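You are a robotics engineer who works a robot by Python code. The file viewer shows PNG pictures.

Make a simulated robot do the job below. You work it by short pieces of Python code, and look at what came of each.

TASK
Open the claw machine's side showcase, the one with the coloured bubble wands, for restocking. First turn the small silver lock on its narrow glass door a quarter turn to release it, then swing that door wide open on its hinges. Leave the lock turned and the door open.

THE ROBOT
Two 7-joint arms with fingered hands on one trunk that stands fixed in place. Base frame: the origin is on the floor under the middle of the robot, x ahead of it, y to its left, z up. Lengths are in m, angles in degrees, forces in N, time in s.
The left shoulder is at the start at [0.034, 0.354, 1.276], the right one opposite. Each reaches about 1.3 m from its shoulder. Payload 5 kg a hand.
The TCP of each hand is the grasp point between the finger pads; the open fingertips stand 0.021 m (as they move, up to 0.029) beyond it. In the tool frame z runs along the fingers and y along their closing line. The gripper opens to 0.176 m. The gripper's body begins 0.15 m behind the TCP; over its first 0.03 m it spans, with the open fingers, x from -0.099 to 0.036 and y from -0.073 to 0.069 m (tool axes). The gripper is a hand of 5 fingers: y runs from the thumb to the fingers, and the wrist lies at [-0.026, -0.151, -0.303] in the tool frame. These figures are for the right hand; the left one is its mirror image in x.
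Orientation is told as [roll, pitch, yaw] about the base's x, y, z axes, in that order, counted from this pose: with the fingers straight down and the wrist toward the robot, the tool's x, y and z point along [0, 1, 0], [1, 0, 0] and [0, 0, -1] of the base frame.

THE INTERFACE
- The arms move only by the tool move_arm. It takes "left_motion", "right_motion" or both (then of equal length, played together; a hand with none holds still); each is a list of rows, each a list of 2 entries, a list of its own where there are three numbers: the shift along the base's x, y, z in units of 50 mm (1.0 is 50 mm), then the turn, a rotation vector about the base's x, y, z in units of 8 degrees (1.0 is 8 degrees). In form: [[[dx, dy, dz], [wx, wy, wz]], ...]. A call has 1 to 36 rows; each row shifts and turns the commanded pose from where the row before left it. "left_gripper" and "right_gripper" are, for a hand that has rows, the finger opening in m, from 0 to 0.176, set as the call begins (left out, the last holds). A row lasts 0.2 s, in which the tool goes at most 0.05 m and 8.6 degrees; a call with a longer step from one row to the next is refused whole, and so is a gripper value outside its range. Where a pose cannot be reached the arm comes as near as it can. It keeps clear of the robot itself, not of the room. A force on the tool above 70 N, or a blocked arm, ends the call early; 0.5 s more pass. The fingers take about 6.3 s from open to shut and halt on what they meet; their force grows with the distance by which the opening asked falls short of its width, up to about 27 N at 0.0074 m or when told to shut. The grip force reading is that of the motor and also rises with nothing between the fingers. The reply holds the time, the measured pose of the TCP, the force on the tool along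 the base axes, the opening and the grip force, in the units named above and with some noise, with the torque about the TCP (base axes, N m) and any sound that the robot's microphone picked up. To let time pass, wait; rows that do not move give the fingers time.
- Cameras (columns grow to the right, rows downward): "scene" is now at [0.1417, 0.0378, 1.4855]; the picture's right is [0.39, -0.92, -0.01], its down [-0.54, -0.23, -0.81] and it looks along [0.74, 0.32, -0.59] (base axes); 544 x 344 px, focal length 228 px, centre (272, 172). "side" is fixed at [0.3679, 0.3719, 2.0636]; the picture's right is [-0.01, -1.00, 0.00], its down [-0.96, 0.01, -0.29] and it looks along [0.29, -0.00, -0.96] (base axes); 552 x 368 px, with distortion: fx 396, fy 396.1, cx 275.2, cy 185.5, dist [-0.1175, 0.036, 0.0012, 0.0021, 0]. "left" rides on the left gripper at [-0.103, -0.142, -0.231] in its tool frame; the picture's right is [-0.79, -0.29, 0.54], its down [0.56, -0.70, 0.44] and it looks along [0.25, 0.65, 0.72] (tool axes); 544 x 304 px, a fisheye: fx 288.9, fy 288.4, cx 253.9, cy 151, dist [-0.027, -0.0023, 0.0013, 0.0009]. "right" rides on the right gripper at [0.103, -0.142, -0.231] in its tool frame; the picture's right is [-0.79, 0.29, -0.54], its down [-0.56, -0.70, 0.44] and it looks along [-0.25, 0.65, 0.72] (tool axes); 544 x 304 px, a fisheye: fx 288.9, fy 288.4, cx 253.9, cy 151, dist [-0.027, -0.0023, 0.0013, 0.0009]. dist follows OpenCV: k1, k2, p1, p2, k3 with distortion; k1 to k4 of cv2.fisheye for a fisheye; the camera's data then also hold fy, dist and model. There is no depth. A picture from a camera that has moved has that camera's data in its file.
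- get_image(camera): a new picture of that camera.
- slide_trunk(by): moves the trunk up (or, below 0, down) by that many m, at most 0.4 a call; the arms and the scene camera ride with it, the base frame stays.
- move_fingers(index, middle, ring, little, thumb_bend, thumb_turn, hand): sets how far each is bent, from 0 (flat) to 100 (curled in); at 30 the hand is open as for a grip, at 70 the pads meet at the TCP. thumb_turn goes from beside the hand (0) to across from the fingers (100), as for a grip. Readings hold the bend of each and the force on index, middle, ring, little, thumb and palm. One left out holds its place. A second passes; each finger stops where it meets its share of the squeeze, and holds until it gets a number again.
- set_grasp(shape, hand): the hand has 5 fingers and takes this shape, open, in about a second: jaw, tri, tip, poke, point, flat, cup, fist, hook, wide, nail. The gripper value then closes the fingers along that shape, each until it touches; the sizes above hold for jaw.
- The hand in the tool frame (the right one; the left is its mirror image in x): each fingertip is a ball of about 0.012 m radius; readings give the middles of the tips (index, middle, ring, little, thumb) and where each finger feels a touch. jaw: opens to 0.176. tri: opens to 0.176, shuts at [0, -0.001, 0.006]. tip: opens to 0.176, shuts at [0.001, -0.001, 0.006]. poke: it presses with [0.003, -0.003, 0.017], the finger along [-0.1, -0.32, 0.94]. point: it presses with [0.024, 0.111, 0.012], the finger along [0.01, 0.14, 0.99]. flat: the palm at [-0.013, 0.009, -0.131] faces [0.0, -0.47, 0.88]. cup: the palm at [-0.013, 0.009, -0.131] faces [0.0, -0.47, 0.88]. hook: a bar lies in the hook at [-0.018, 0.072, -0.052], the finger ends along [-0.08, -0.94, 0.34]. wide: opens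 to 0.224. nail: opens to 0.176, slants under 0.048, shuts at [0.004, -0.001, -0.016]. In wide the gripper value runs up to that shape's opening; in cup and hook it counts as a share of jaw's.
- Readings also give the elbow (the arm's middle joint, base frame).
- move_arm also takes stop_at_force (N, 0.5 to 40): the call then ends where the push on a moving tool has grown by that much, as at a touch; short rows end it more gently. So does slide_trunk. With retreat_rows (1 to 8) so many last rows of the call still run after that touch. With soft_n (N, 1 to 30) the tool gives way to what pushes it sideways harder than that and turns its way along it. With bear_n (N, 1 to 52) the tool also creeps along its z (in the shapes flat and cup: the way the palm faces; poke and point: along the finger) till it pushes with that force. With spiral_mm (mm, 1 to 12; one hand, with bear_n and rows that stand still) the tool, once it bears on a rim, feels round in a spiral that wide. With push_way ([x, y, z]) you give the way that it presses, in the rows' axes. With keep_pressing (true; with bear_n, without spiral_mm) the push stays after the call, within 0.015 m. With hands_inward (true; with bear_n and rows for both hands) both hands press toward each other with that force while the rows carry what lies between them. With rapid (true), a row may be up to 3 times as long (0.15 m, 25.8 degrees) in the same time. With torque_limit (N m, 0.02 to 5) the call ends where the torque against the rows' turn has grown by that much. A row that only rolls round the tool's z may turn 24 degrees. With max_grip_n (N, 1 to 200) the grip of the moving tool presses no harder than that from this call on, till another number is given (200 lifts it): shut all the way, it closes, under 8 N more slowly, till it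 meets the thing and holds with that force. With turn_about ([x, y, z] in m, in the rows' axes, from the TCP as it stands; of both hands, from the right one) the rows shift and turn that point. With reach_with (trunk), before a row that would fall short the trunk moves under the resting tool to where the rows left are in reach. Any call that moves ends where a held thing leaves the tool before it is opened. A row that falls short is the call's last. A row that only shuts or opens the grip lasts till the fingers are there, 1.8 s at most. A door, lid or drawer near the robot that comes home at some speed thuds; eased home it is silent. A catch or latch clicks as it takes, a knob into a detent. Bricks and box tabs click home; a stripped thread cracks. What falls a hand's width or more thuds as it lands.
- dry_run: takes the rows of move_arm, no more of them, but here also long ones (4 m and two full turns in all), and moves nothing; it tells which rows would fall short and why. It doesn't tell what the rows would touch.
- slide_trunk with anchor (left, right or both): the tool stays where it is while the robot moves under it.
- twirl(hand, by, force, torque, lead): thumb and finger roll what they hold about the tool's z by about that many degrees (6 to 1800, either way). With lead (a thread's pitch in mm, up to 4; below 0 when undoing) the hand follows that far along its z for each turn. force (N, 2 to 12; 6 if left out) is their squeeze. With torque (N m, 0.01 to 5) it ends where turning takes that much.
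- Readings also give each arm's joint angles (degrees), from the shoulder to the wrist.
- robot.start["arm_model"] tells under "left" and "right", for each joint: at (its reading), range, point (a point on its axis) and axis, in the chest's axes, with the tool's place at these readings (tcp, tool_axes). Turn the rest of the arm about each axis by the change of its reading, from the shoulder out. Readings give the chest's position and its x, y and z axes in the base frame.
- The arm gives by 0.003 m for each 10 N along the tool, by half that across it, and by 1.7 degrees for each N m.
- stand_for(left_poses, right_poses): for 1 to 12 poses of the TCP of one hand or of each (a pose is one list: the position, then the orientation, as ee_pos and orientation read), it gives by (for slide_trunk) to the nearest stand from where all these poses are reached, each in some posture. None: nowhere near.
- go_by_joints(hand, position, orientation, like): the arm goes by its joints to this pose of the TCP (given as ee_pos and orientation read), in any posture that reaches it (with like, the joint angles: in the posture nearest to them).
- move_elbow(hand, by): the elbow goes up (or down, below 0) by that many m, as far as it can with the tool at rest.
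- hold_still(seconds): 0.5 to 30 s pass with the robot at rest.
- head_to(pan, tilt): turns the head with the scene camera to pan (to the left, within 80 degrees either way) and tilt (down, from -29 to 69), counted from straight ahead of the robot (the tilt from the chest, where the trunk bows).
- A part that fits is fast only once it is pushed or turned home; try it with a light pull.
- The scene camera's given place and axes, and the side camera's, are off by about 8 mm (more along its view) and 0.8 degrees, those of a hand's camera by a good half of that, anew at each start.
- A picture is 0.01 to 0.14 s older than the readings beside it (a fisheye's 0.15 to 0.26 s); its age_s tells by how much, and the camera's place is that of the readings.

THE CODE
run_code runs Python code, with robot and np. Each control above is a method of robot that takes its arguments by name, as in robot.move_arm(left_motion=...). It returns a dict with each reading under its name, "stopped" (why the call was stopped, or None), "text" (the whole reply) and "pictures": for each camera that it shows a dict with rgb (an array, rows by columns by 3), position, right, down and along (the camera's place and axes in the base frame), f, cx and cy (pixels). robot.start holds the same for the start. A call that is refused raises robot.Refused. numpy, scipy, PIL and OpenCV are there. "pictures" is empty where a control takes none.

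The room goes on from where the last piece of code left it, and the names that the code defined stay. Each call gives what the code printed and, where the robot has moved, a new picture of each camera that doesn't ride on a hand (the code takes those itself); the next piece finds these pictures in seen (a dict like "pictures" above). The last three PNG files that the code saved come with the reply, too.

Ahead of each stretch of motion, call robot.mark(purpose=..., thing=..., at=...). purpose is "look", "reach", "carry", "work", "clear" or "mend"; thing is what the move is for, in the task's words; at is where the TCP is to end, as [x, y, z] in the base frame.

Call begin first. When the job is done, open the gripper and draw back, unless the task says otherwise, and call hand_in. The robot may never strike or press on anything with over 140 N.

Request:
begin()

```text
The code runs in /workdir/runs/start0.
time_s: 0.0
left_ee_pos: [0.5454, 0.6816, 1.4249]
left_orientation: [0.1, 0.0, 0.0]
left_ft_force: [-0.1, 0.4, 0.2]
left_ft_torque: [0.03, 0.01, 0.01]
left_opening: 0.1754
left_grasp_force: 0.0
left_shape: jaw
left_bend: [30.0, 30.0, 30.0, 30.0, 30.0, 97.0]
left_finger forces: [0.0, 0.0, 0.0, 0.0, 0.1, 0.0]
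left_fingertips: [[-0.0111, 0.1002, 0.0058], [0.019, 0.0999, 0.0073], [0.0478, 0.1016, -0.0004], [0.075, 0.098, -0.0311], [-0.0003, -0.1014, 0.0044]]
left_joint angles: [17.7, 108.7, 27.1, 100.7, 107.3, -89.5, 18.5]
left_elbow: [0.0185, 0.8218, 1.4553]
right_ee_pos: [0.6617, 0.0398, 1.4347]
right_orientation: [0.1, 0.0, -0.1]
right_ft_force: [-0.5, -0.6, 0.1]
right_ft_torque: [-0.01, 0.03, 0.0]
right_opening: 0.1757
right_grasp_force: 0.1
right_shape: jaw
right_bend: [30.0, 30.0, 30.0, 30.0, 30.0, 97.0]
right_finger forces: [0.0, 0.0, 0.0, 0.0, 0.1, 0.0]
right_fingertips: [[0.0112, 0.1003, 0.0058], [-0.0193, 0.1001, 0.0071], [-0.0482, 0.1012, 0.0002], [-0.0749, 0.0983, -0.0325], [-0.0001, -0.1013, 0.0039]]
right_joint angles: [128.3, 10.6, -75.6, 86.7, -93.5, 103.8, -104.6]
right_elbow: [0.4337, -0.4097, 1.5691]
trunk travel left (down, up): [-0.435, 0.366]
chest position: [0.0315, 0.0004, 1.2758]
chest axes: [[0.9977, -0.0001, -0.0679], [0.0, 1.0, -0.0002], [0.0679, 0.0001, 0.9977]]
head pan, tilt: [23.0, 35.3]
at 0 s; pictures: scene, side
```

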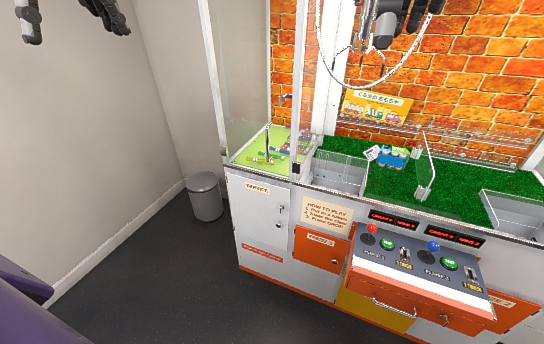

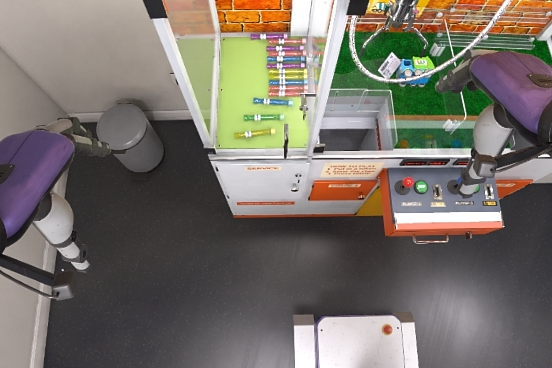

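```python
from PIL import Image
import cv2
print(robot.start.keys())
P=robot.start['pictures']
for k,v in P.items():
    print(k,{a:b for a,b in v.items() if a!='rgb'})
def save(p,name,crop=None,s=3):
    im=Image.fromarray(p['rgb'] if isinstance(p,dict) else p)
    if crop: im=im.crop(crop)
    im=im.resize((int(im.width*s),int(im.height*s)),Image.BICUBIC); im.save(name)
save(P['scene'],'a.png',(190,0,370,220),5)
save(P['side'],'b.png',(150,0,370,220),5)
print(robot.start['arm_model'])
L=robot.get_image(camera='left'); R=robot.get_image(camera='right')
print(L.keys())
im=np.vstack([L['pictures']['left']['rgb'],R['pictures']['right']['rgb']]); save(im,'c.png',None,2)
```

```text
dict_keys(['stopped', 'text', 'time_s', 'left_ee_pos', 'left_orientation', 'left_ft_force', 'left_ft_torque', 'left_opening', 'left_grasp_force', 'left_shape', 'left_bend', 'left_finger forces', 'left_fingertips', 'left_joint angles', 'left_elbow', 'right_ee_pos', 'right_orientation', 'right_ft_force', 'right_ft_torque', 'right_opening', 'right_grasp_force', 'right_shape', 'right_bend', 'right_finger forces', 'right_fingertips', 'right_joint angles', 'right_elbow', 'trunk travel left (down, up)', 'chest position', 'chest axes', 'head pan, tilt', 'pictures', 'arm_model'])
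scene {'position': array([0.1417, 0.0378, 1.4855]), 'right': array([ 0.3899, -0.9208, -0.0054]), 'down': array([-0.5441, -0.2256, -0.8081]), 'along': array([ 0.7429,  0.3181, -0.589 ]), 'f': 228.2, 'cx': 272.0, 'cy': 172.0, 'age_s': 0.036}
right {'position': array([0.5207, 0.1436, 1.6661]), 'right': array([ 0.2861, -0.7911,  0.5406]), 'down': array([-0.7038, -0.5564, -0.4419]), 'along': array([ 0.6504, -0.254 , -0.7159]), 'f': 288.9, 'cx': 253.9, 'cy': 151.0, 'fy': 288.4, 'dist': array([-0.027 , -0.0023,  0.0013,  0.0009]), 'model': 'fisheye', 'age_s': 0.156}
left {'position': array([0.404 , 0.5788, 1.6561]), 'right': array([-0.2879, -0.7901, -0.5412]), 'down': array([-0.7005,  0.5591, -0.4435]), 'along': array([ 0.653 ,  0.2514, -0.7145]), 'f': 288.9, 'cx': 253.9, 'cy': 151.0, 'fy': 288.4, 'dist': array([-0.027 , -0.0023,  0.0013,  0.0009]), 'model': 'fisheye', 'age_s': 0.219}
side {'position': array([0.3679, 0.3719, 2.0636]), 'right': array([-0.0133, -0.9999,  0.    ]), 'down': array([-0.956 ,  0.0128, -0.2932]), 'along': array([ 0.2932, -0.0039, -0.956 ]), 'f': 396.0, 'cx': 275.2, 'cy': 185.5, 'fy': 396.1, 'dist': array([-0.1175,  0.036 ,  0.0012,  0.0021,  0.    ]), 'model': 'radial', 'age_s': 0.03}
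{'left': {'at': [17.74, 108.72, 27.07, 100.69, 107.33, -89.48, 18.53], 'range': [[-66.0, 170.0], [-23.0, 147.0], [-147.0, 147.0], [2.0, 144.0], [-164.0, 164.0], [-115.0, 115.0], [-172.0, 172.0]], 'point': [[0.0017, 0.2682, -0.0003], [0.0017, 0.3539, -0.0003], [-0.0136, 0.4958, 0.0453], [-0.0233, 0.8213, 0.1771], [0.0831, 0.8075, 0.2847], [0.3067, 0.7074, 0.4801], [0.3433, 0.7075, 0.439]], 'axis': [[0.0, -1.0, -0.0002], [0.948, 0.0, 0.3182], [0.1022, -0.947, -0.3044], [0.6998, 0.2859, -0.6547], [-0.7137, 0.3192, -0.6235], [-0.2377, -0.9477, -0.2131], [-0.6653, -0.001, 0.7466]], 'slides': [False, False, False, False, False, False, False], 'tcp': [0.4817, 0.6816, 0.1908], 'tool_axes': [[0.0005, 1.0, 0.0017], [0.9966, -0.0006, 0.082], [0.082, 0.0017, -0.9966]]}, 'right': {'at': [128.28, 10.58, -75.64, 86.7, -93.46, 103.76, -104.58], 'range': [[-66.0, 170.0], [-23.0, 147.0], [-147.0, 147.0], [2.0, 144.0], [-164.0, 164.0], [-115.0, 115.0], [-172.0, 172.0]], 'point': [[0.0017, -0.2686, -0.0004], [0.0017, -0.3543, -0.0004], [0.116, -0.3818, 0.0924], [0.3818, -0.4111, 0.3203], [0.4136, -0.2812, 0.3925], [0.4216, 0.0134, 0.499], [0.4582, 0.0133, 0.4579]], 'axis': [[0.0, -1.0, -0.0002], [0.6307, 0.0001, -0.776], [0.7628, -0.1838, 0.62], [-0.6464, -0.2439, 0.723], [0.0256, 0.9401, 0.3399], [-0.7222, 0.2525, -0.644], [0.6653, -0.0012, -0.7466]], 'slides': [False, False, False, False, False, False, False], 'tcp': [0.5967, 0.0393, 0.2097], 'tool_axes': [[0.0014, 1.0, -0.0003], [0.9966, -0.0013, 0.082], [0.082, -0.0004, -0.9966]]}}
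dict_keys(['stopped', 'text', 'taken', 'pictures'])
at 0 s; pictures: a.png, b.png, c.png
```

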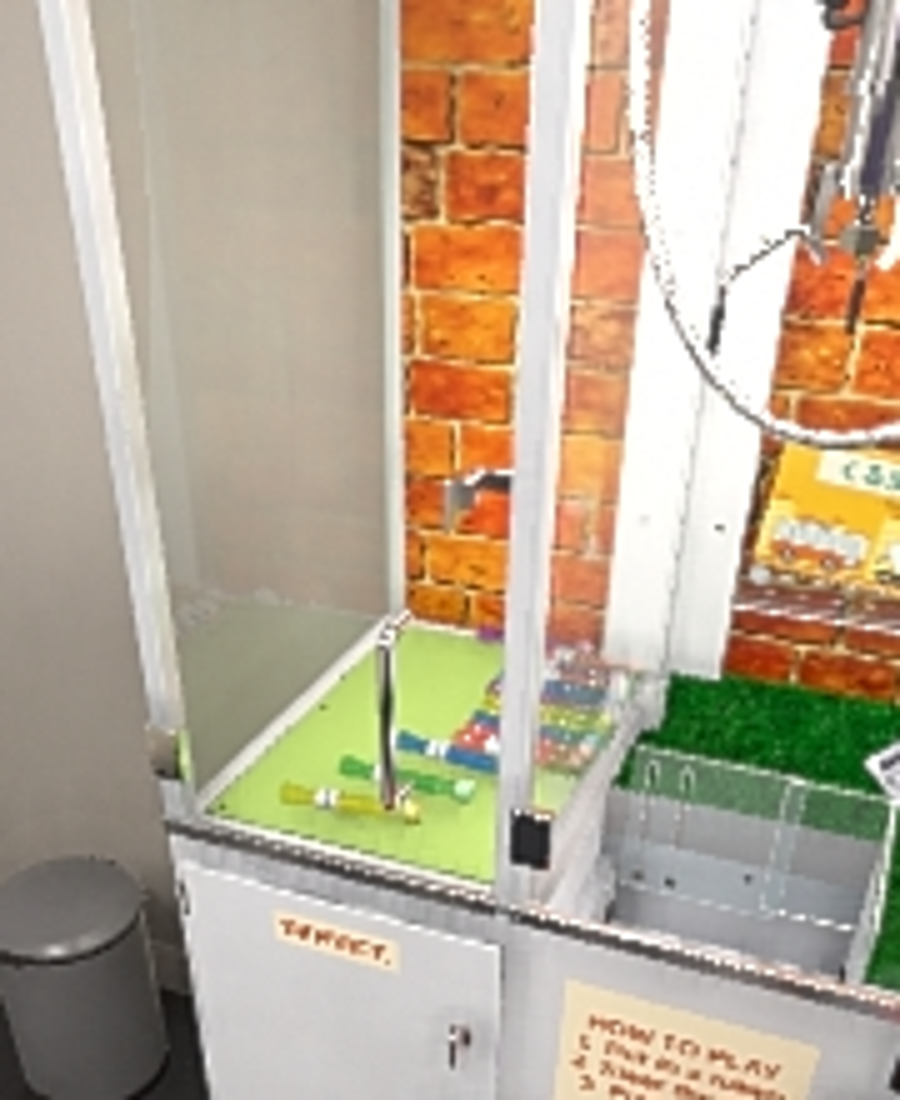

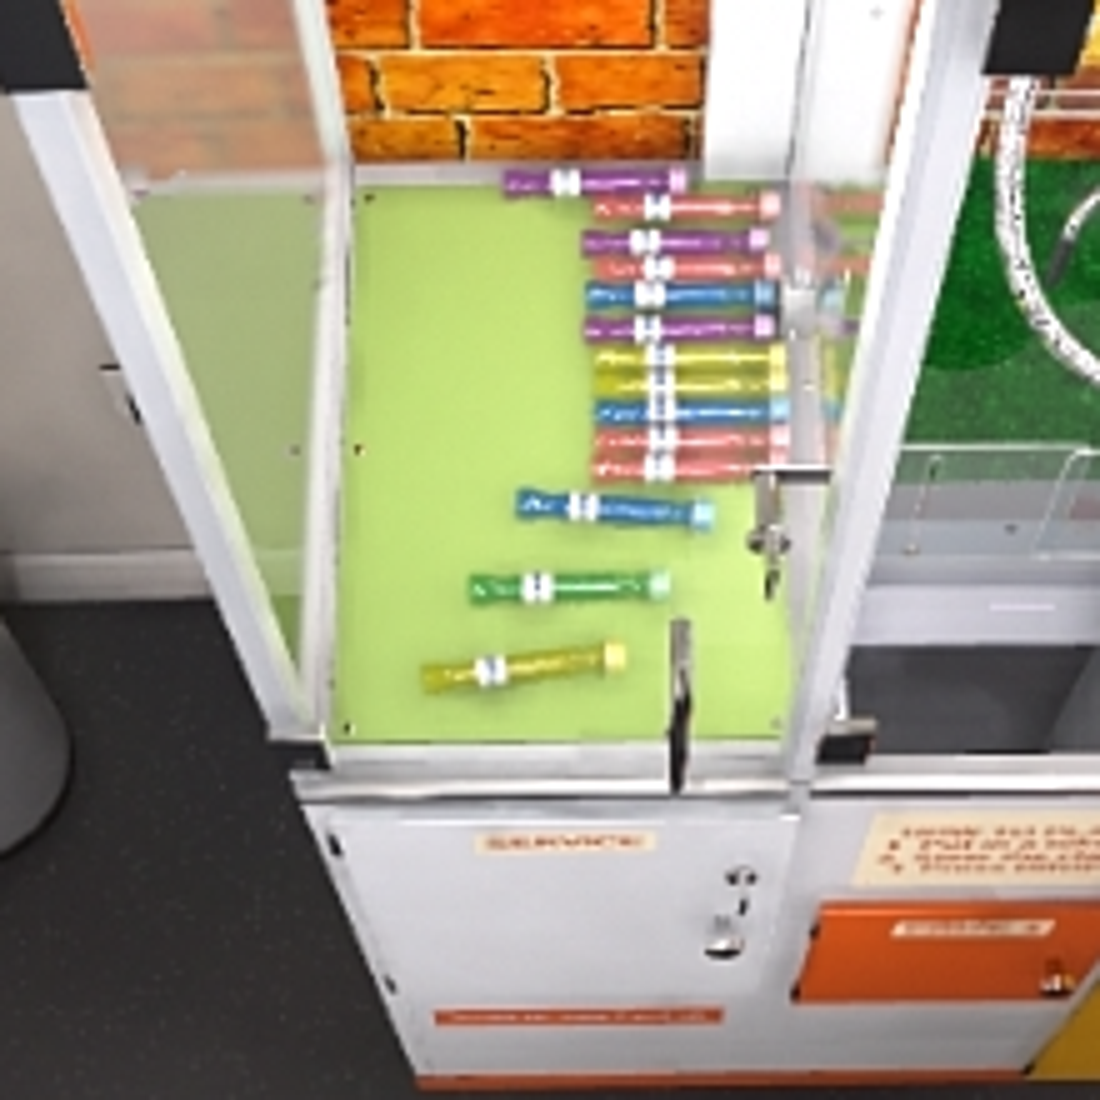

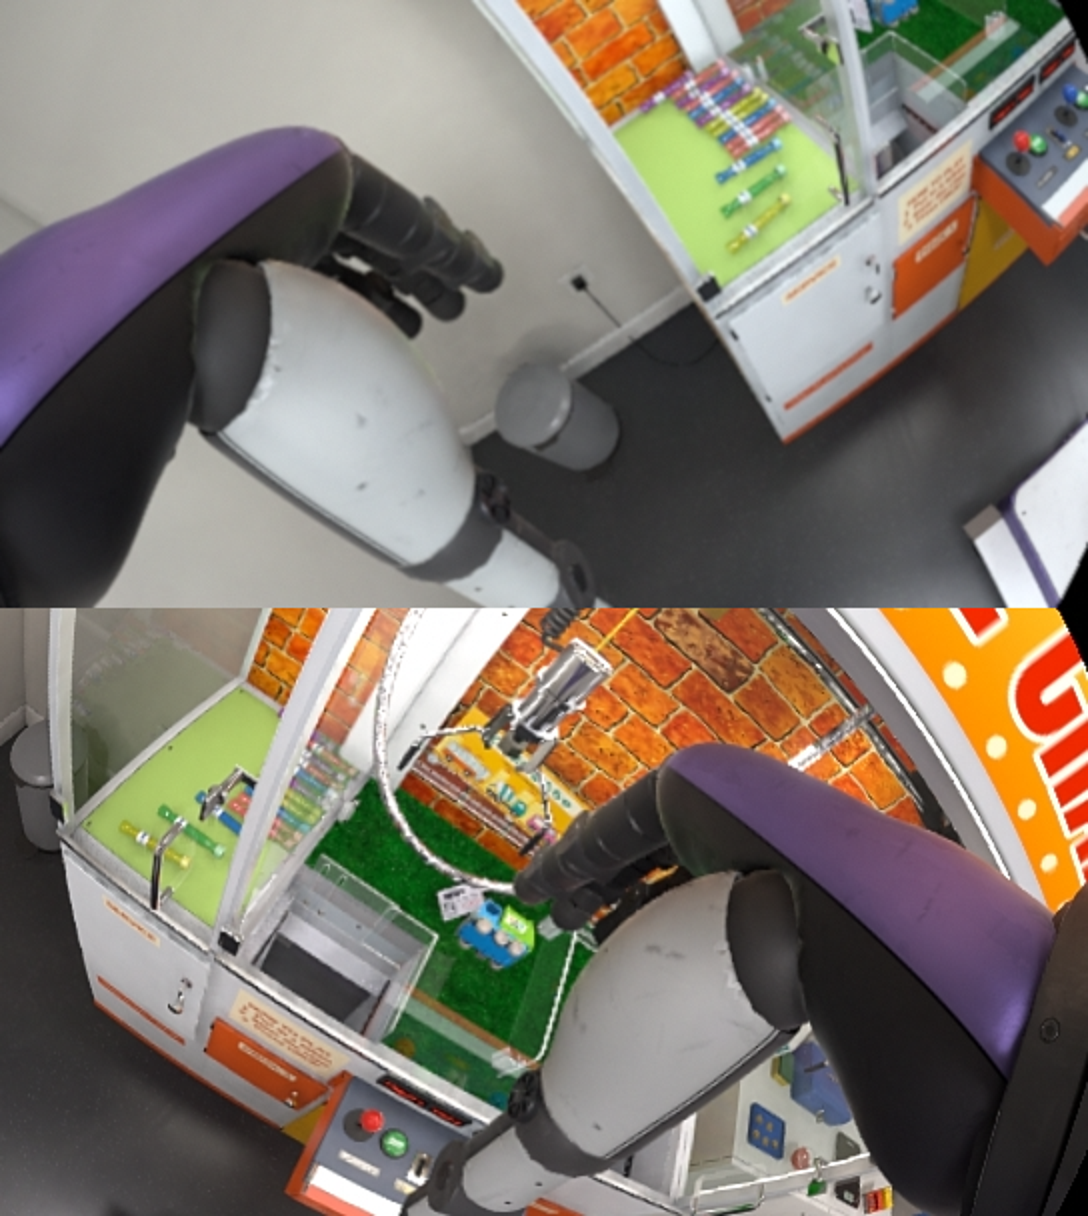

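```python
def grab(cam,n=6):
    ims=[]
    for i in range(n):
        p=robot.get_image(camera=cam)['pictures'][cam]; ims.append(p['rgb'].astype(float))
    p=dict(p); p['rgb']=np.clip(np.mean(ims,0),0,255).astype(np.uint8); return p
def K(p): return np.array([[p['f'],0,p['cx']],[0,p.get('fy',p['f']),p['cy']],[0,0,1.]])
def Rc(p): return np.array([p['right'],p['down'],p['along']]).T
def ray(p,u,v):
    pt=np.array([[[u,v]]],float)
    m=p.get('model')
    if m=='fisheye': n=cv2.fisheye.undistortPoints(pt,K(p),np.array(p['dist'],float))[0,0]
    elif m=='radial': n=cv2.undistortPoints(pt,K(p),np.array(p['dist'],float))[0,0]
    else: n=[(u-p['cx'])/p['f'],(v-p['cy'])/p['f']]
    d=Rc(p)@np.array([n[0],n[1],1.]); return np.array(p['position'],float),d/np.linalg.norm(d)
def proj(p,X):
    X=np.atleast_2d(np.array(X,float)); c=(X-np.array(p['position']))@Rc(p)
    m=p.get('model')
    if m=='fisheye': return cv2.fisheye.projectPoints(c.reshape(-1,1,3),np.zeros(3),np.zeros(3),K(p),np.array(p['dist'],float))[0].reshape(-1,2)
    return cv2.projectPoints(c,np.zeros(3),np.zeros(3),K(p),np.array(p['dist'],float) if m=='radial' else np.zeros(5))[0].reshape(-1,2)
def tri(obs):
    A=np.zeros((3,3));b=np.zeros(3)
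    for p,u,v in obs:
        o,d=ray(p,u,v);M=np.eye(3)-np.outer(d,d);A+=M;b+=M@o
    X=np.linalg.solve(A,b)
    return X,[np.round(proj(p,X)[0]-[u,v],1).tolist() for p,u,v in obs]
def onplane(p,u,v,ax,val):
    o,d=ray(p,u,v);return o+d*(val-o[ax])/d[ax]
from PIL import ImageDraw
def zoom(p,crop,s=10,step=10,pts=None):
    im=Image.fromarray(p['rgb']).crop(crop); im=im.resize((im.width*s,im.height*s),Image.BICUBIC)
    d=ImageDraw.Draw(im)
    for u in range((crop[0]//step+1)*step,crop[2],step):
        x=(u-crop[0]+.5)*s; d.line([x,0,x,8],fill=(0,255,255)); d.text((x+2,8),str(u),fill=(0,255,255),stroke_width=1,stroke_fill=(0,0,0))
    for v in range((crop[1]//step+1)*step,crop[3],step):
        y=(v-crop[1]+.5)*s; d.line([0,y,8,y],fill=(0,255,255)); d.text((10,y-4),str(v),fill=(0,255,255),stroke_width=1,stroke_fill=(0,0,0))
    if pts is not None:
        for u,v in proj(p,pts):
            x=(u-crop[0]+.5)*s;y=(v-crop[1]+.5)*s; d.ellipse([x-3,y-3,x+3,y+3],outline=(255,0,255))
    return im
def cat(ims,name):
    W=sum(i.width for i in ims);H=max(i.height for i in ims);o=Image.new('RGB',(W,H));x=0
    for i in ims:o.paste(i,(x,0));x+=i.width
    o.save(name)
S0=grab('scene');D0=grab('side');L0=grab('left');R0=grab('right')
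cat([zoom(S0,(255,80,315,180)),zoom(D0,(270,75,335,175))],'a.png')
cat([zoom(R0,(65,65,145,175),9),zoom(L0,(385,0,450,110),9)],'b.png')
cat([zoom(S0,(205,120,245,180)),zoom(D0,(190,120,230,180)),zoom(R0,(15,75,55,135))],'c.png')
```

```text
at 0 s; pictures: a.png, b.png, c.png
```

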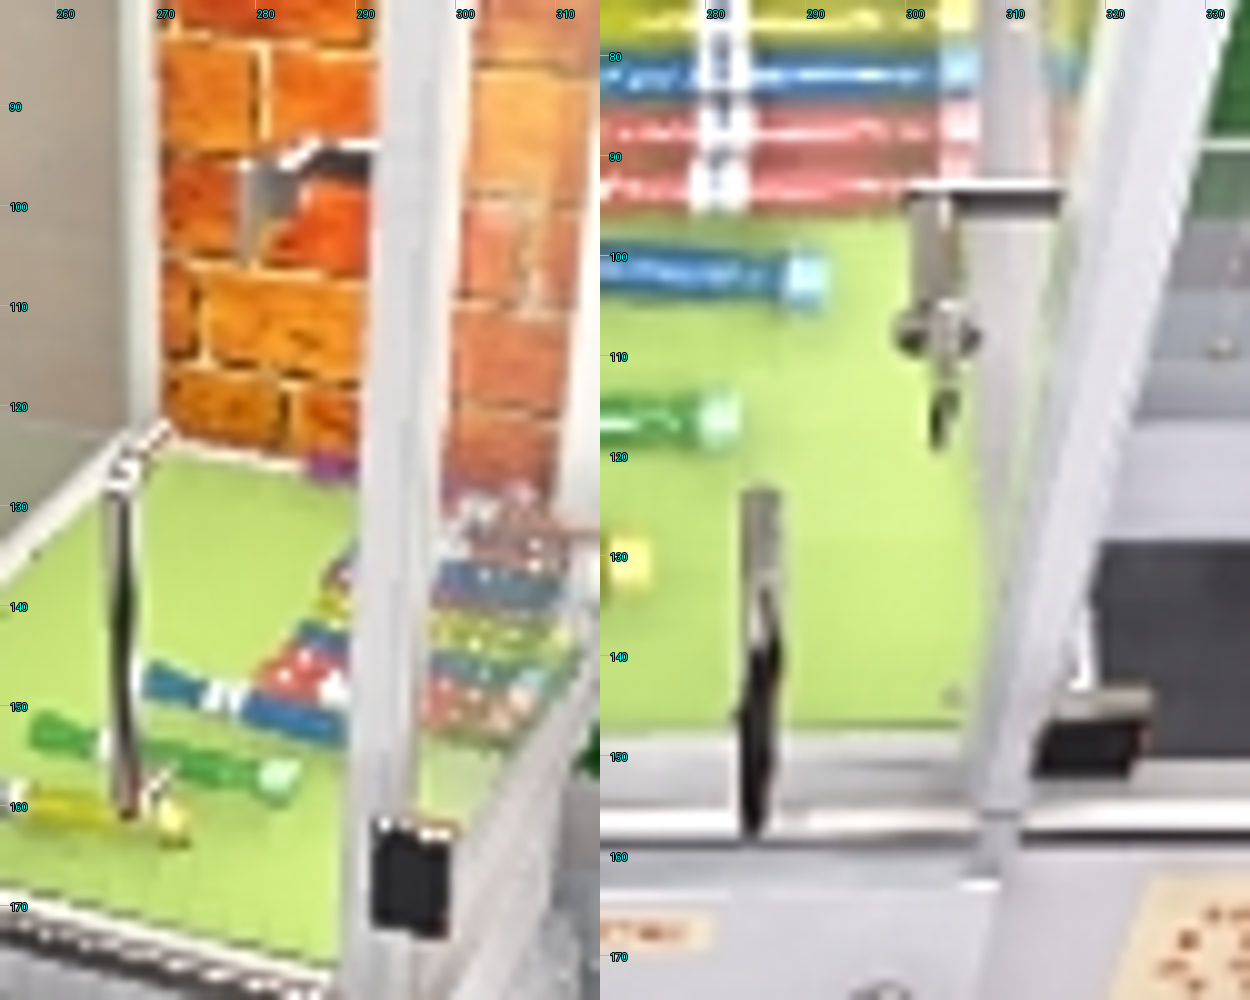

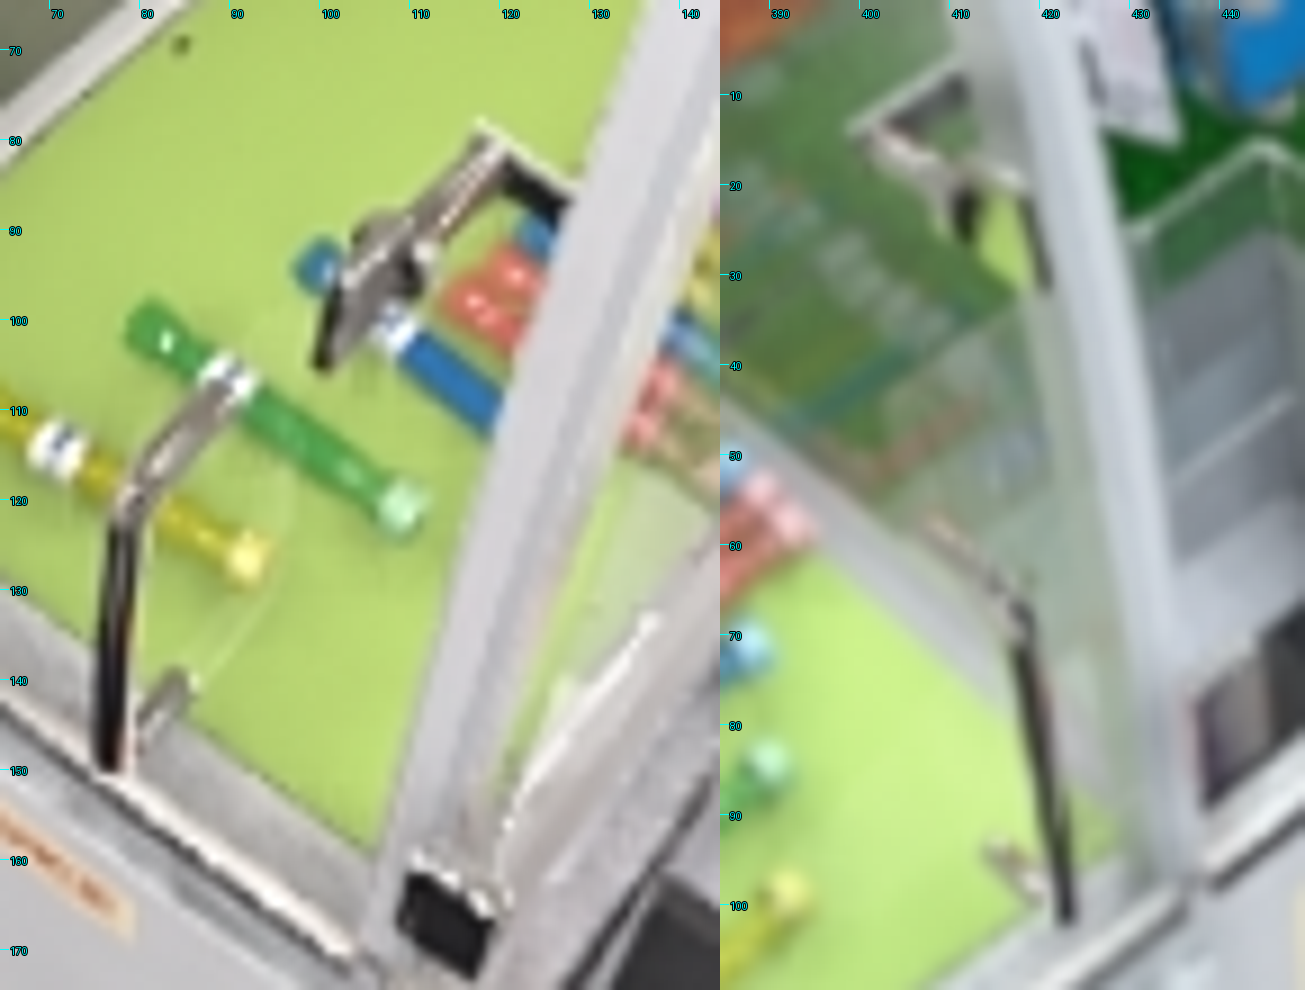

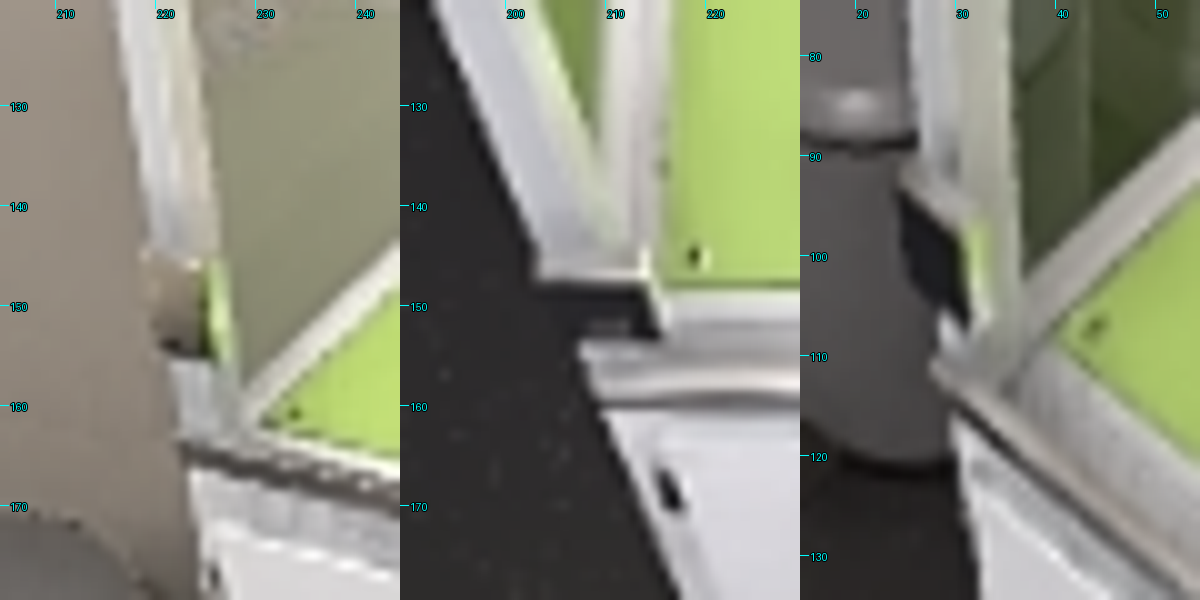

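```python
np.set_printoptions(precision=4,suppress=True)
pts={
'wing_bot_front':[(S0,278.3,105.5),(D0,303,119),(R0,100,105.3),(L0,420.7,31.8)],
'wing_top_front':[(S0,278,96.5),(D0,304,113),(R0,102,96),(L0,418.3,20.5)],
'cam_top_left':[(S0,284,93),(D0,300,93),(R0,117.5,78),(L0,399,13.5)],
'handle_top':[(S0,265.5,126.5),(D0,286,137),(R0,79,119),(L0,417.5,68)],
'handle_bot':[(S0,266,161),(D0,284.5,158),(R0,76.5,150),(L0,423,102)],
'handle_topbase':[(S0,269.7,122.5),(D0,285.5,124),(R0,89.5,107.5),(L0,407.5,57.5)],
'handle_botbase':[(S0,270,157.5),(R0,84.5,140.5),(L0,415,94)],
'hinge_toprightfront':[(S0,224.3,146),(D0,213,147.5),(R0,30.5,98)],
'hinge_botrightfront':[(S0,225.7,155.5),(D0,214.5,153.3),(R0,31.5,107.5)],
'hinge_topleftfront':[(S0,218.3,145),(D0,202,147.5),(R0,24,93)],
'rhinge_bl':[(S0,291.5,172),(D0,312.5,152),(R0,108.5,167.5),(L0,438.5,89)],
}
for k,o in pts.items(): print(k,*tri(o))
save(zoom(D0,(120,0,400,200),4,20) and D0,'a.png',(100,0,420,240),4)
save(L0,'b.png',(220,0,544,304),4)
```

```text
wing_bot_front [0.7894 0.2935 1.2337] [[-0.4, 0.2], [3.5, -2.5], [-3.1, -0.6], [0.0, 1.7]]
wing_top_front [0.7891 0.2934 1.263 ] [[0.0, -0.2], [3.5, -2.4], [-3.1, -1.1], [0.3, 2.5]]
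cam_top_left [0.8467 0.2989 1.2555] [[-1.0, 0.1], [3.9, -2.9], [-2.3, -1.0], [0.7, 2.1]]
handle_top [0.7774 0.3321 1.1605] [[0.1, 0.4], [3.0, -2.6], [-3.7, 0.3], [-0.6, 0.8]]
handle_bot [0.7759 0.3321 1.0262] [[0.2, -0.0], [2.9, -3.3], [-3.2, 0.2], [0.1, 2.1]]
handle_topbase [0.8124 0.3314 1.1629] [[0.2, -0.3], [3.5, -2.7], [-3.4, 0.0], [-0.3, 2.2]]
handle_botbase [0.8154 0.3289 1.0216] [[1.3, -0.6], [-0.9, -0.1], [-0.0, 1.2]]
hinge_toprightfront [0.812  0.5365 1.0197] [[-0.2, 1.3], [2.6, -2.7], [-3.0, -1.1]]
hinge_botrightfront [0.8134 0.5386 0.9727] [[-0.4, 1.3], [2.7, -2.8], [-2.8, -1.0]]
hinge_topleftfront [0.8139 0.5679 1.0156] [[-0.3, 1.5], [3.0, -2.5], [-2.9, -1.7]]
rhinge_bl [0.8108 0.2467 0.9768] [[-0.7, -0.0], [3.0, -2.5], [-2.1, 0.6], [-0.4, 1.3]]
at 0 s; pictures: a.png, b.png
```

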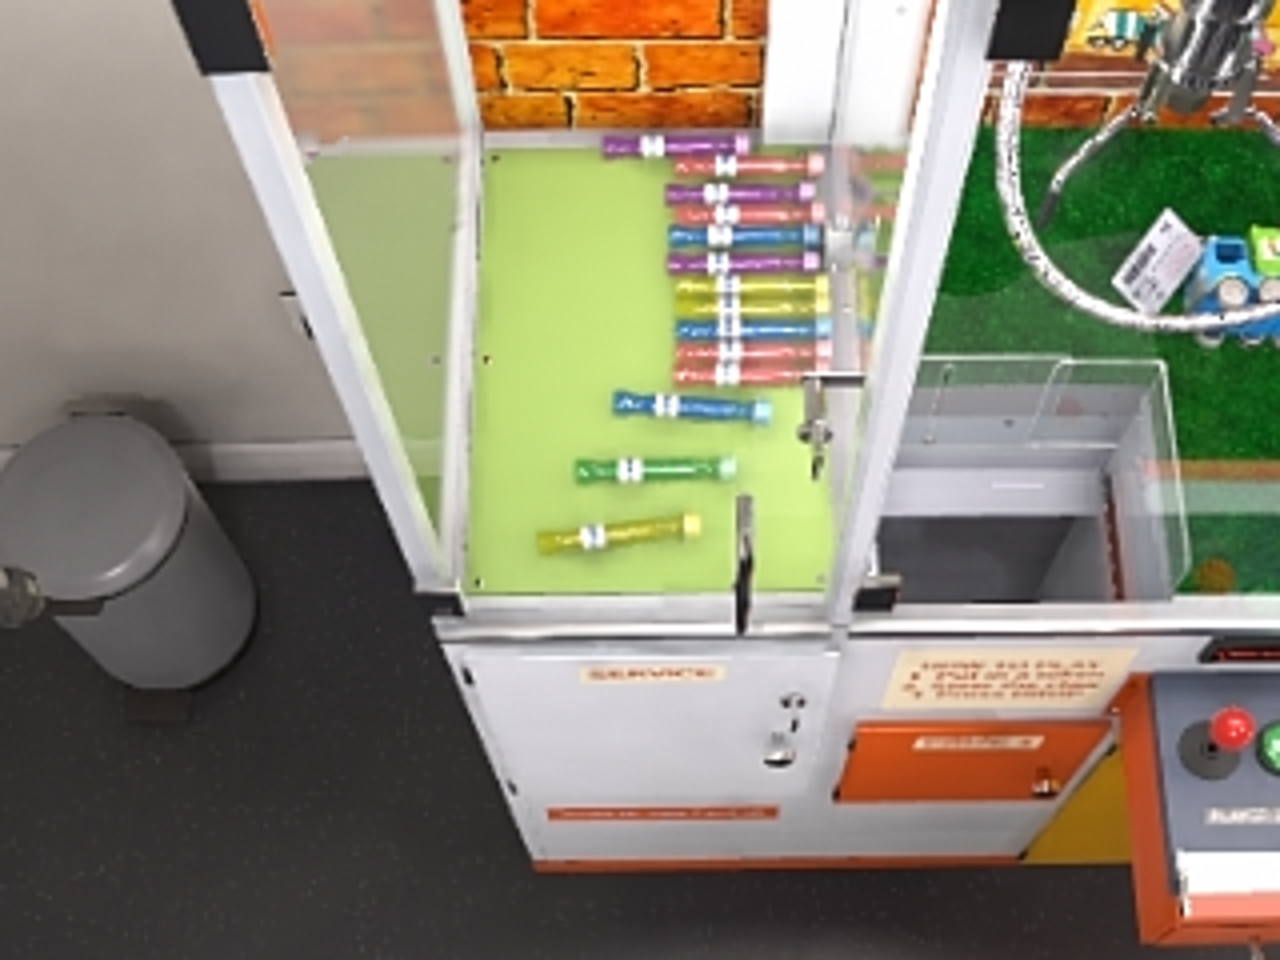

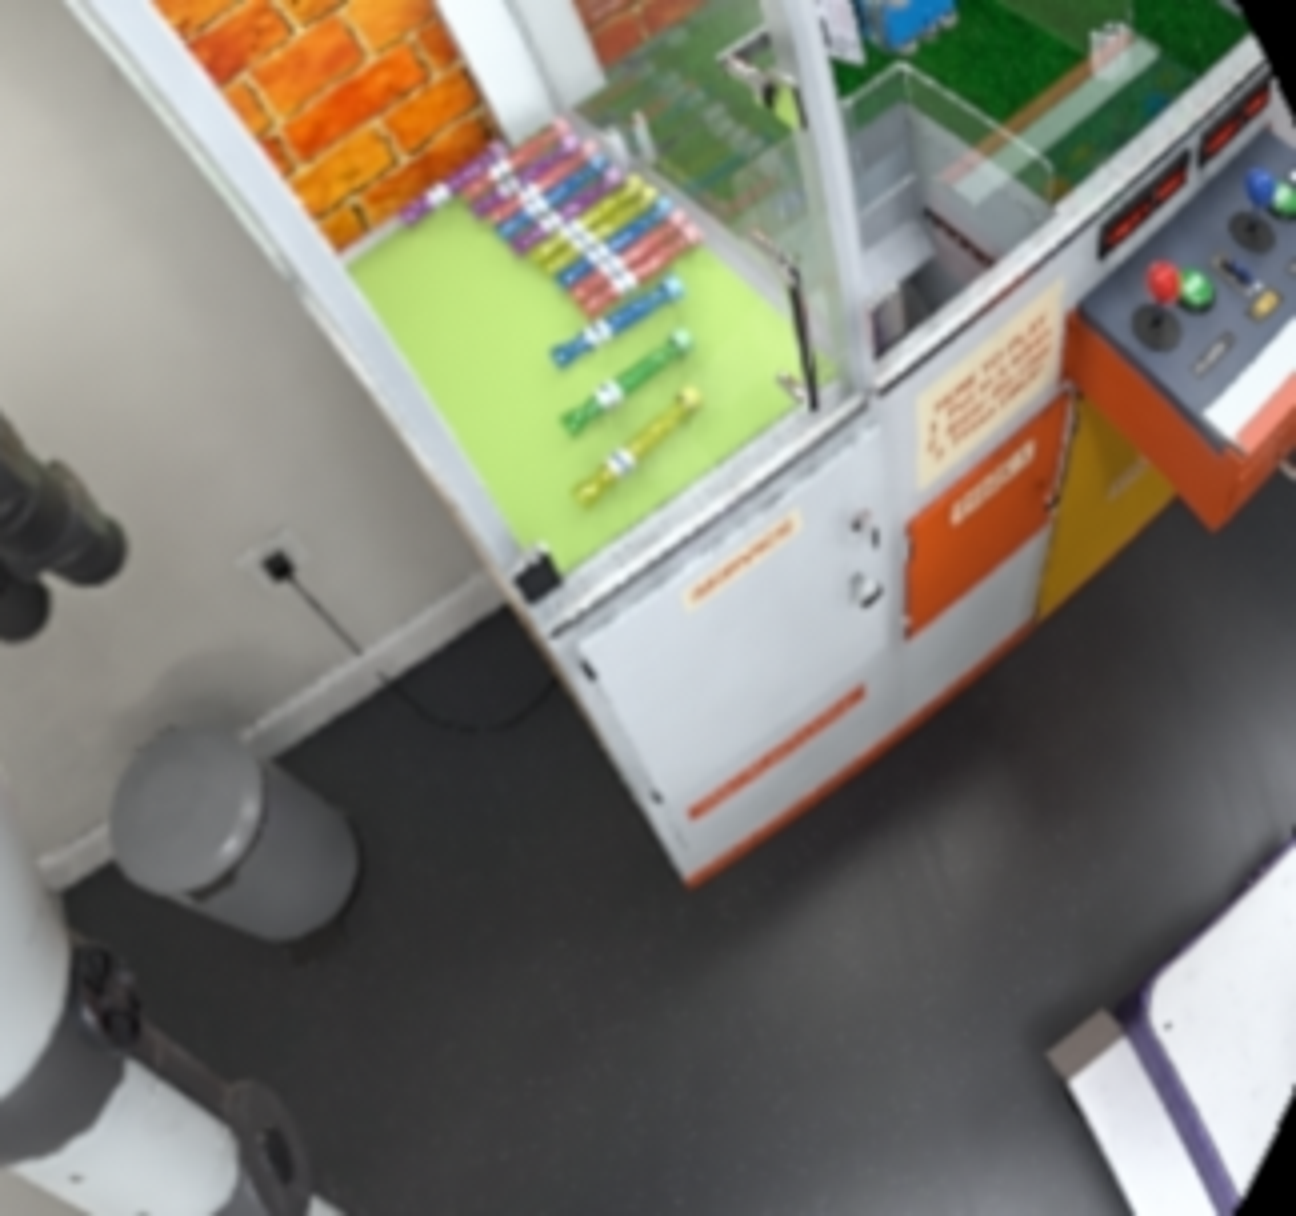

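```python
from scipy.spatial.transform import Rotation as Ro
R00=np.array([[0,1,0],[1,0,0],[0,0,-1.]]).T
def ori2R(o): return Ro.from_euler('xyz',o,degrees=True).as_matrix()@R00
def R2ori(R): return Ro.from_matrix(R@R00.T).as_euler('xyz',degrees=True)
def rot(ax,deg): return Ro.from_rotvec(np.array(ax,float)*np.radians(deg)).as_matrix()
def rows_to(p0,R0_,p1,R1,n=None,ease=False,vmax=0.04,wmax=7.5):
    dp=np.array(p1)-np.array(p0); w=Ro.from_matrix(R1@R0_.T).as_rotvec(degrees=True)
    if n is None: n=int(max(1,np.ceil(np.linalg.norm(dp)/vmax),np.ceil(np.linalg.norm(w)/wmax)))
    f=np.ones(n)
    if ease and n>=5: f[0]=f[-1]=.35; f[1]=f[-2]=.75
    f/=f.sum()
    return [[(dp*a/0.05).tolist(),(w*a/8).tolist()] for a in f]
RL=np.array([[0,0,-1],[0,1,0],[1,0,0.]]).T
st=robot.start
p0=np.array(st['left_ee_pos']);Rs=ori2R(st['left_orientation'])
pre=np.array([0.72,0.294,1.248]); lk=np.array([0.79,0.294,1.248]); hd=np.array([0.777,0.332,1.093]); hg=np.array([0.815,0.555,1.093])
base=rows_to(p0,Rs,pre,RL,6)+rows_to(pre,RL,lk,RL,1)
for s in (1,-1):
    print(s,robot.dry_run(left_motion=base+rows_to(lk,RL,lk,rot([1,0,0],100*s)@RL,10))['text'])
rows=base+rows_to(lk,RL,hd,RL,2)
for i in range(12):
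    a,b=rot([0,0,1],-10*i),rot([0,0,1],-10*(i+1))
    rows+=rows_to(hg+a@(hd-hg),a@RL,hg+b@(hd-hg),b@RL,1)
print(robot.dry_run(left_motion=rows)['text'])
print(onplane(D0,45,300,2,0),onplane(D0,70,125,2,0))
print(tri([(S0,372,228),(D0,407.5,183),(R0,186,256.5),(L0,510.5,70.5)]))
```

```text
1 left hand would fall short: row 4, 5, 6, 7, 8, 9, 10, 11, 12, 13, 14, 15, 16, 17 (row 4: joint 4 at its end (1 is at the shoulder); short by 0.068 m and 18.0 degrees; another posture of the arm reaches the last pose; with reach_with the robot looks for a place from which the rows are in reach)
left fingertips at the last pose, as now bent (base frame): [[0.794, 0.266, 1.346], [0.795, 0.296, 1.351], [0.788, 0.324, 1.357], [0.756, 0.351, 1.359], [0.793, 0.312, 1.15]]
-1 left hand would fall short: row 4, 5, 6, 7, 8, 9, 10, 11, 12, 13, 14, 15, 16, 17 (row 4: joint 4 at its end (1 is at the shoulder); short by 0.068 m and 18.0 degrees; another posture of the arm reaches the last pose; with reach_with the robot looks for a place from which the rows are in reach)
left fingertips at the last pose, as now bent (base frame): [[0.794, 0.288, 1.149], [0.795, 0.258, 1.154], [0.788, 0.229, 1.158], [0.756, 0.203, 1.166], [0.793, 0.312, 1.348]]
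left hand would fall short: row 4, 5, 6, 7, 8, 9, 10, 11, 12, 13, 14, 15, 16, 21 (row 4: joint 4 at its end (1 is at the shoulder); short by 0.068 m and 18.0 degrees; another posture of the arm reaches the last pose; with reach_with the robot looks for a place from which the rows are in reach)
left fingertips at the last pose, as now bent (base frame): [[0.723, 0.644, 1.105], [0.723, 0.644, 1.075], [0.727, 0.649, 1.046], [0.74, 0.678, 1.019], [0.55, 0.746, 1.094]]
[0.3903 1.5807 0.    ] [1.394  1.5797 0.    ]
(array([ 0.7459, -0.0653,  0.8765]), [[-1.7, -1.0], [3.3, -3.4], [-1.2, 1.8], [0.2, 2.3]])
at 0 s; pictures: scene, side
```

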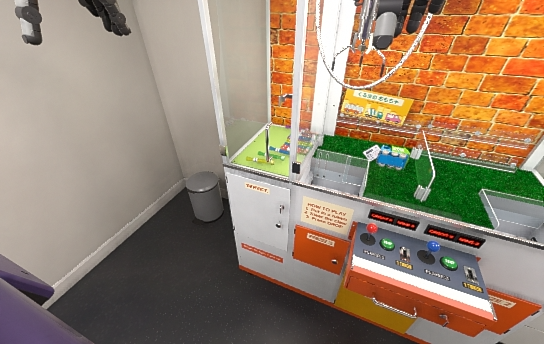

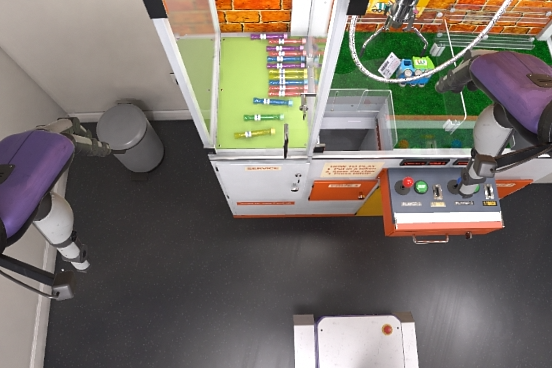

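```python
AM=st['arm_model']
from scipy.optimize import least_squares
CH=[np.array(st['chest position']),np.array(st['chest axes']).T]
def rodr(a,t):
    Kx=np.array([[0,-a[2],a[1]],[a[2],0,-a[0]],[-a[1],a[0],0]]);return np.eye(3)+np.sin(t)*Kx+(1-np.cos(t))*Kx@Kx
def fk(h,q,ch=None):
    ch=ch or CH
    m=AM[h];R=np.eye(3);t=np.zeros(3);P=[]
    for i in range(7):
        a=np.array(m['axis'][i]);a=a/np.linalg.norm(a);p=np.array(m['point'][i]);P.append(R@p+t)
        Ri=rodr(a,np.radians(q[i]-m['at'][i]));t=R@(p-Ri@p)+t;R=R@Ri
    return ch[0]+ch[1]@(R@np.array(m['tcp'])+t),ch[1]@R@np.array(m['tool_axes']).T,np.array([ch[0]+ch[1]@x for x in P])
print(fk('left',st['left_joint angles']));print(fk('right',st['right_joint angles']))
def ik(h,p,R,q0,w=1e-5,ch=None):
    rg=np.array(AM[h]['range']);q0=np.clip(q0,rg[:,0]+.01,rg[:,1]-.01)
    def f(q):
        a,B,_=fk(h,q,ch);return np.r_[a-p,0.3*Ro.from_matrix(B@R.T).as_rotvec(),w*(q-q0)]
    s=least_squares(f,q0,bounds=(rg[:,0],rg[:,1]),x_scale=50,max_nfev=60);return s.x,np.linalg.norm(s.fun[:6])
def sols(h,p,R,n=25):
    rg=np.array(AM[h]['range']);out=[];rs=np.random.RandomState(0)
    for i in range(n):
        q,e=ik(h,p,R,rs.uniform(rg[:,0],rg[:,1]))
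        if e<1e-3: out.append((min((q-rg[:,0]).min(),(rg[:,1]-q).min()),q))
    out.sort(key=lambda x:-x[0]);return out
for nm,p,R in [('pre',pre,RL),('lock',lk,RL),('cw',lk,rot([1,0,0],95)@RL),('ccw',lk,rot([1,0,0],-95)@RL),('hd',hd,RL),('open',hg+rot([0,0,1],-95)@(hd-hg),rot([0,0,1],-95)@RL)]:
    print(nm)
    for m,q in sols('left',p,R)[:6]: print('  ',round(m),q.round(0),fk('left',q)[2][3].round(2))
```

```text
(array([0.5251, 0.6821, 1.433 ]), array([[ 0.001 ,  0.9999,  0.0137],
       [ 1.    , -0.0011,  0.0022],
       [ 0.0021,  0.0137, -0.9999]]), array([[0.0332, 0.2686, 1.2753],
       [0.0332, 0.3543, 1.2753],
       [0.0211, 0.4962, 1.3218],
       [0.0204, 0.8218, 1.4538],
       [0.1339, 0.808 , 1.5539],
       [0.3703, 0.7078, 1.7336],
       [0.404 , 0.7079, 1.6901]]))
(array([0.6411, 0.0393, 1.4451]), array([[ 0.0016,  0.9999,  0.0151],
       [ 1.    , -0.0017, -0.0005],
       [-0.0006,  0.0151, -0.9999]]), array([[ 0.0332, -0.2682,  1.2753],
       [ 0.0332, -0.3539,  1.2754],
       [ 0.1535, -0.3815,  1.3602],
       [ 0.434 , -0.4109,  1.5697],
       [ 0.4706, -0.281 ,  1.6396],
       [ 0.4857,  0.0135,  1.7455],
       [ 0.5195,  0.0134,  1.7021]]))
pre
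   10 [ 21. -10. -27. 134. 112.  79. -67.] [0.21 0.25 0.82]
   10 [ 23.  -6. -29. 134. 114.  85. -65.] [0.24 0.29 0.82]
   10 [ 26.  -1. -32. 134. 115.  89. -63.] [0.26 0.32 0.83]
   10 [ 28.   2. -34. 134. 117.  93. -61.] [0.27 0.35 0.84]
   10 [ 31.   6. -37. 134. 119.  98. -58.] [0.29 0.38 0.85]
   10 [ 26.  -1. -32. 134. -65. -89. 117.] [0.26 0.32 0.83]
lock
   18 [ 29.  -4. -26. 126. 117.  83. -61.] [0.28 0.3  0.84]
   18 [ 34.   4. -32. 126. -58. -92. 125.] [0.31 0.37 0.86]
   18 [ 30.  -1. -28. 126. 119.  86. -59.] [0.29 0.32 0.85]
   17 [ 28.  -6. -26. 126. 117.  82. -61.] [0.27 0.29 0.84]
   17 [ 28.  -6. -25. 126. -63. -81. 119.] [0.27 0.29 0.84]
   17 [ 28.  -6. -25. 126. -63. -81. 118.] [0.27 0.28 0.84]
cw
   16 [ 12.  -6.   0. 128.  30. -12. -39.] [0.15 0.31 0.79]
   16 [ 12.  -5.   0. 128.  29. -12. -37.] [0.15 0.31 0.79]
   16 [ 25.  39. -32. 128. 114.  43. -97.] [0.21 0.65 0.91]
   16 [  22.   36.  -28.  128.  114.   39. -100.] [0.2  0.63 0.89]
   16 [ 12.   2.  -4. 128.  -9. -10.   5.] [0.15 0.37 0.79]
   16 [ 12.   3.  -4. 128. -12. -10.   8.] [0.15 0.37 0.79]
ccw
   14 [  75.   43.  -51.  130.   44.  -99. -113.] [0.4  0.68 1.18]
   14 [  84.   48.  -62.  130.   47.  -93. -107.] [0.39 0.7  1.23]
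   14 [  80.   46.  -58.  130. -134.   95.   71.] [0.4  0.69 1.21]
   12 [  70.   40.  -45.  130. -139.  103.   63.] [0.41 0.66 1.14]
   10 [-37. 137.  49. 130.  58. -57. -80.] [0.3  0.67 1.56]
   10 [-36. 137.  49. 130.  58. -57. -80.] [0.3  0.67 1.56]
hd
   20 [ 14.   4. -26. 124. 115.  75. -43.] [0.16 0.38 0.79]
   20 [ 18.  12. -32. 124. 118.  83. -39.] [0.19 0.44 0.81]
   20 [ 16.   8. -29. 124. 117.  79. -41.] [0.17 0.41 0.8 ]
   20 [ 19.  13. -33. 124. -61. -85. 142.] [0.2  0.45 0.81]
   20 [ 24.  20. -40. 124. -57. -92. 146.] [0.23 0.5  0.84]
   20 [ 13.   3. -25. 124. -66. -73. 136.] [0.15 0.36 0.79]
open
   33 [  4.  47.  28.  86. 129. -82.  19.] [0.07 0.73 0.95]
   30 [  7.  43.  31.  86. 124. -85.  21.] [0.09 0.71 0.93]
   24 [ -30.  108.  -13.   86. -140.  -75.  -46.] [0.14 0.83 1.38]
   24 [ -2.  55.  23.  86. 140. -75.  12.] [0.04 0.77 1.  ]
   21 [ 25.  91. -49.  86.  16.  66. 151.] [0.06 0.85 1.27]
   20 [  79.   91. -101.   86.   14.   66.  152.] [0.06 0.85 1.26]
at 0 s; pictures: none, as the robot has not moved
```

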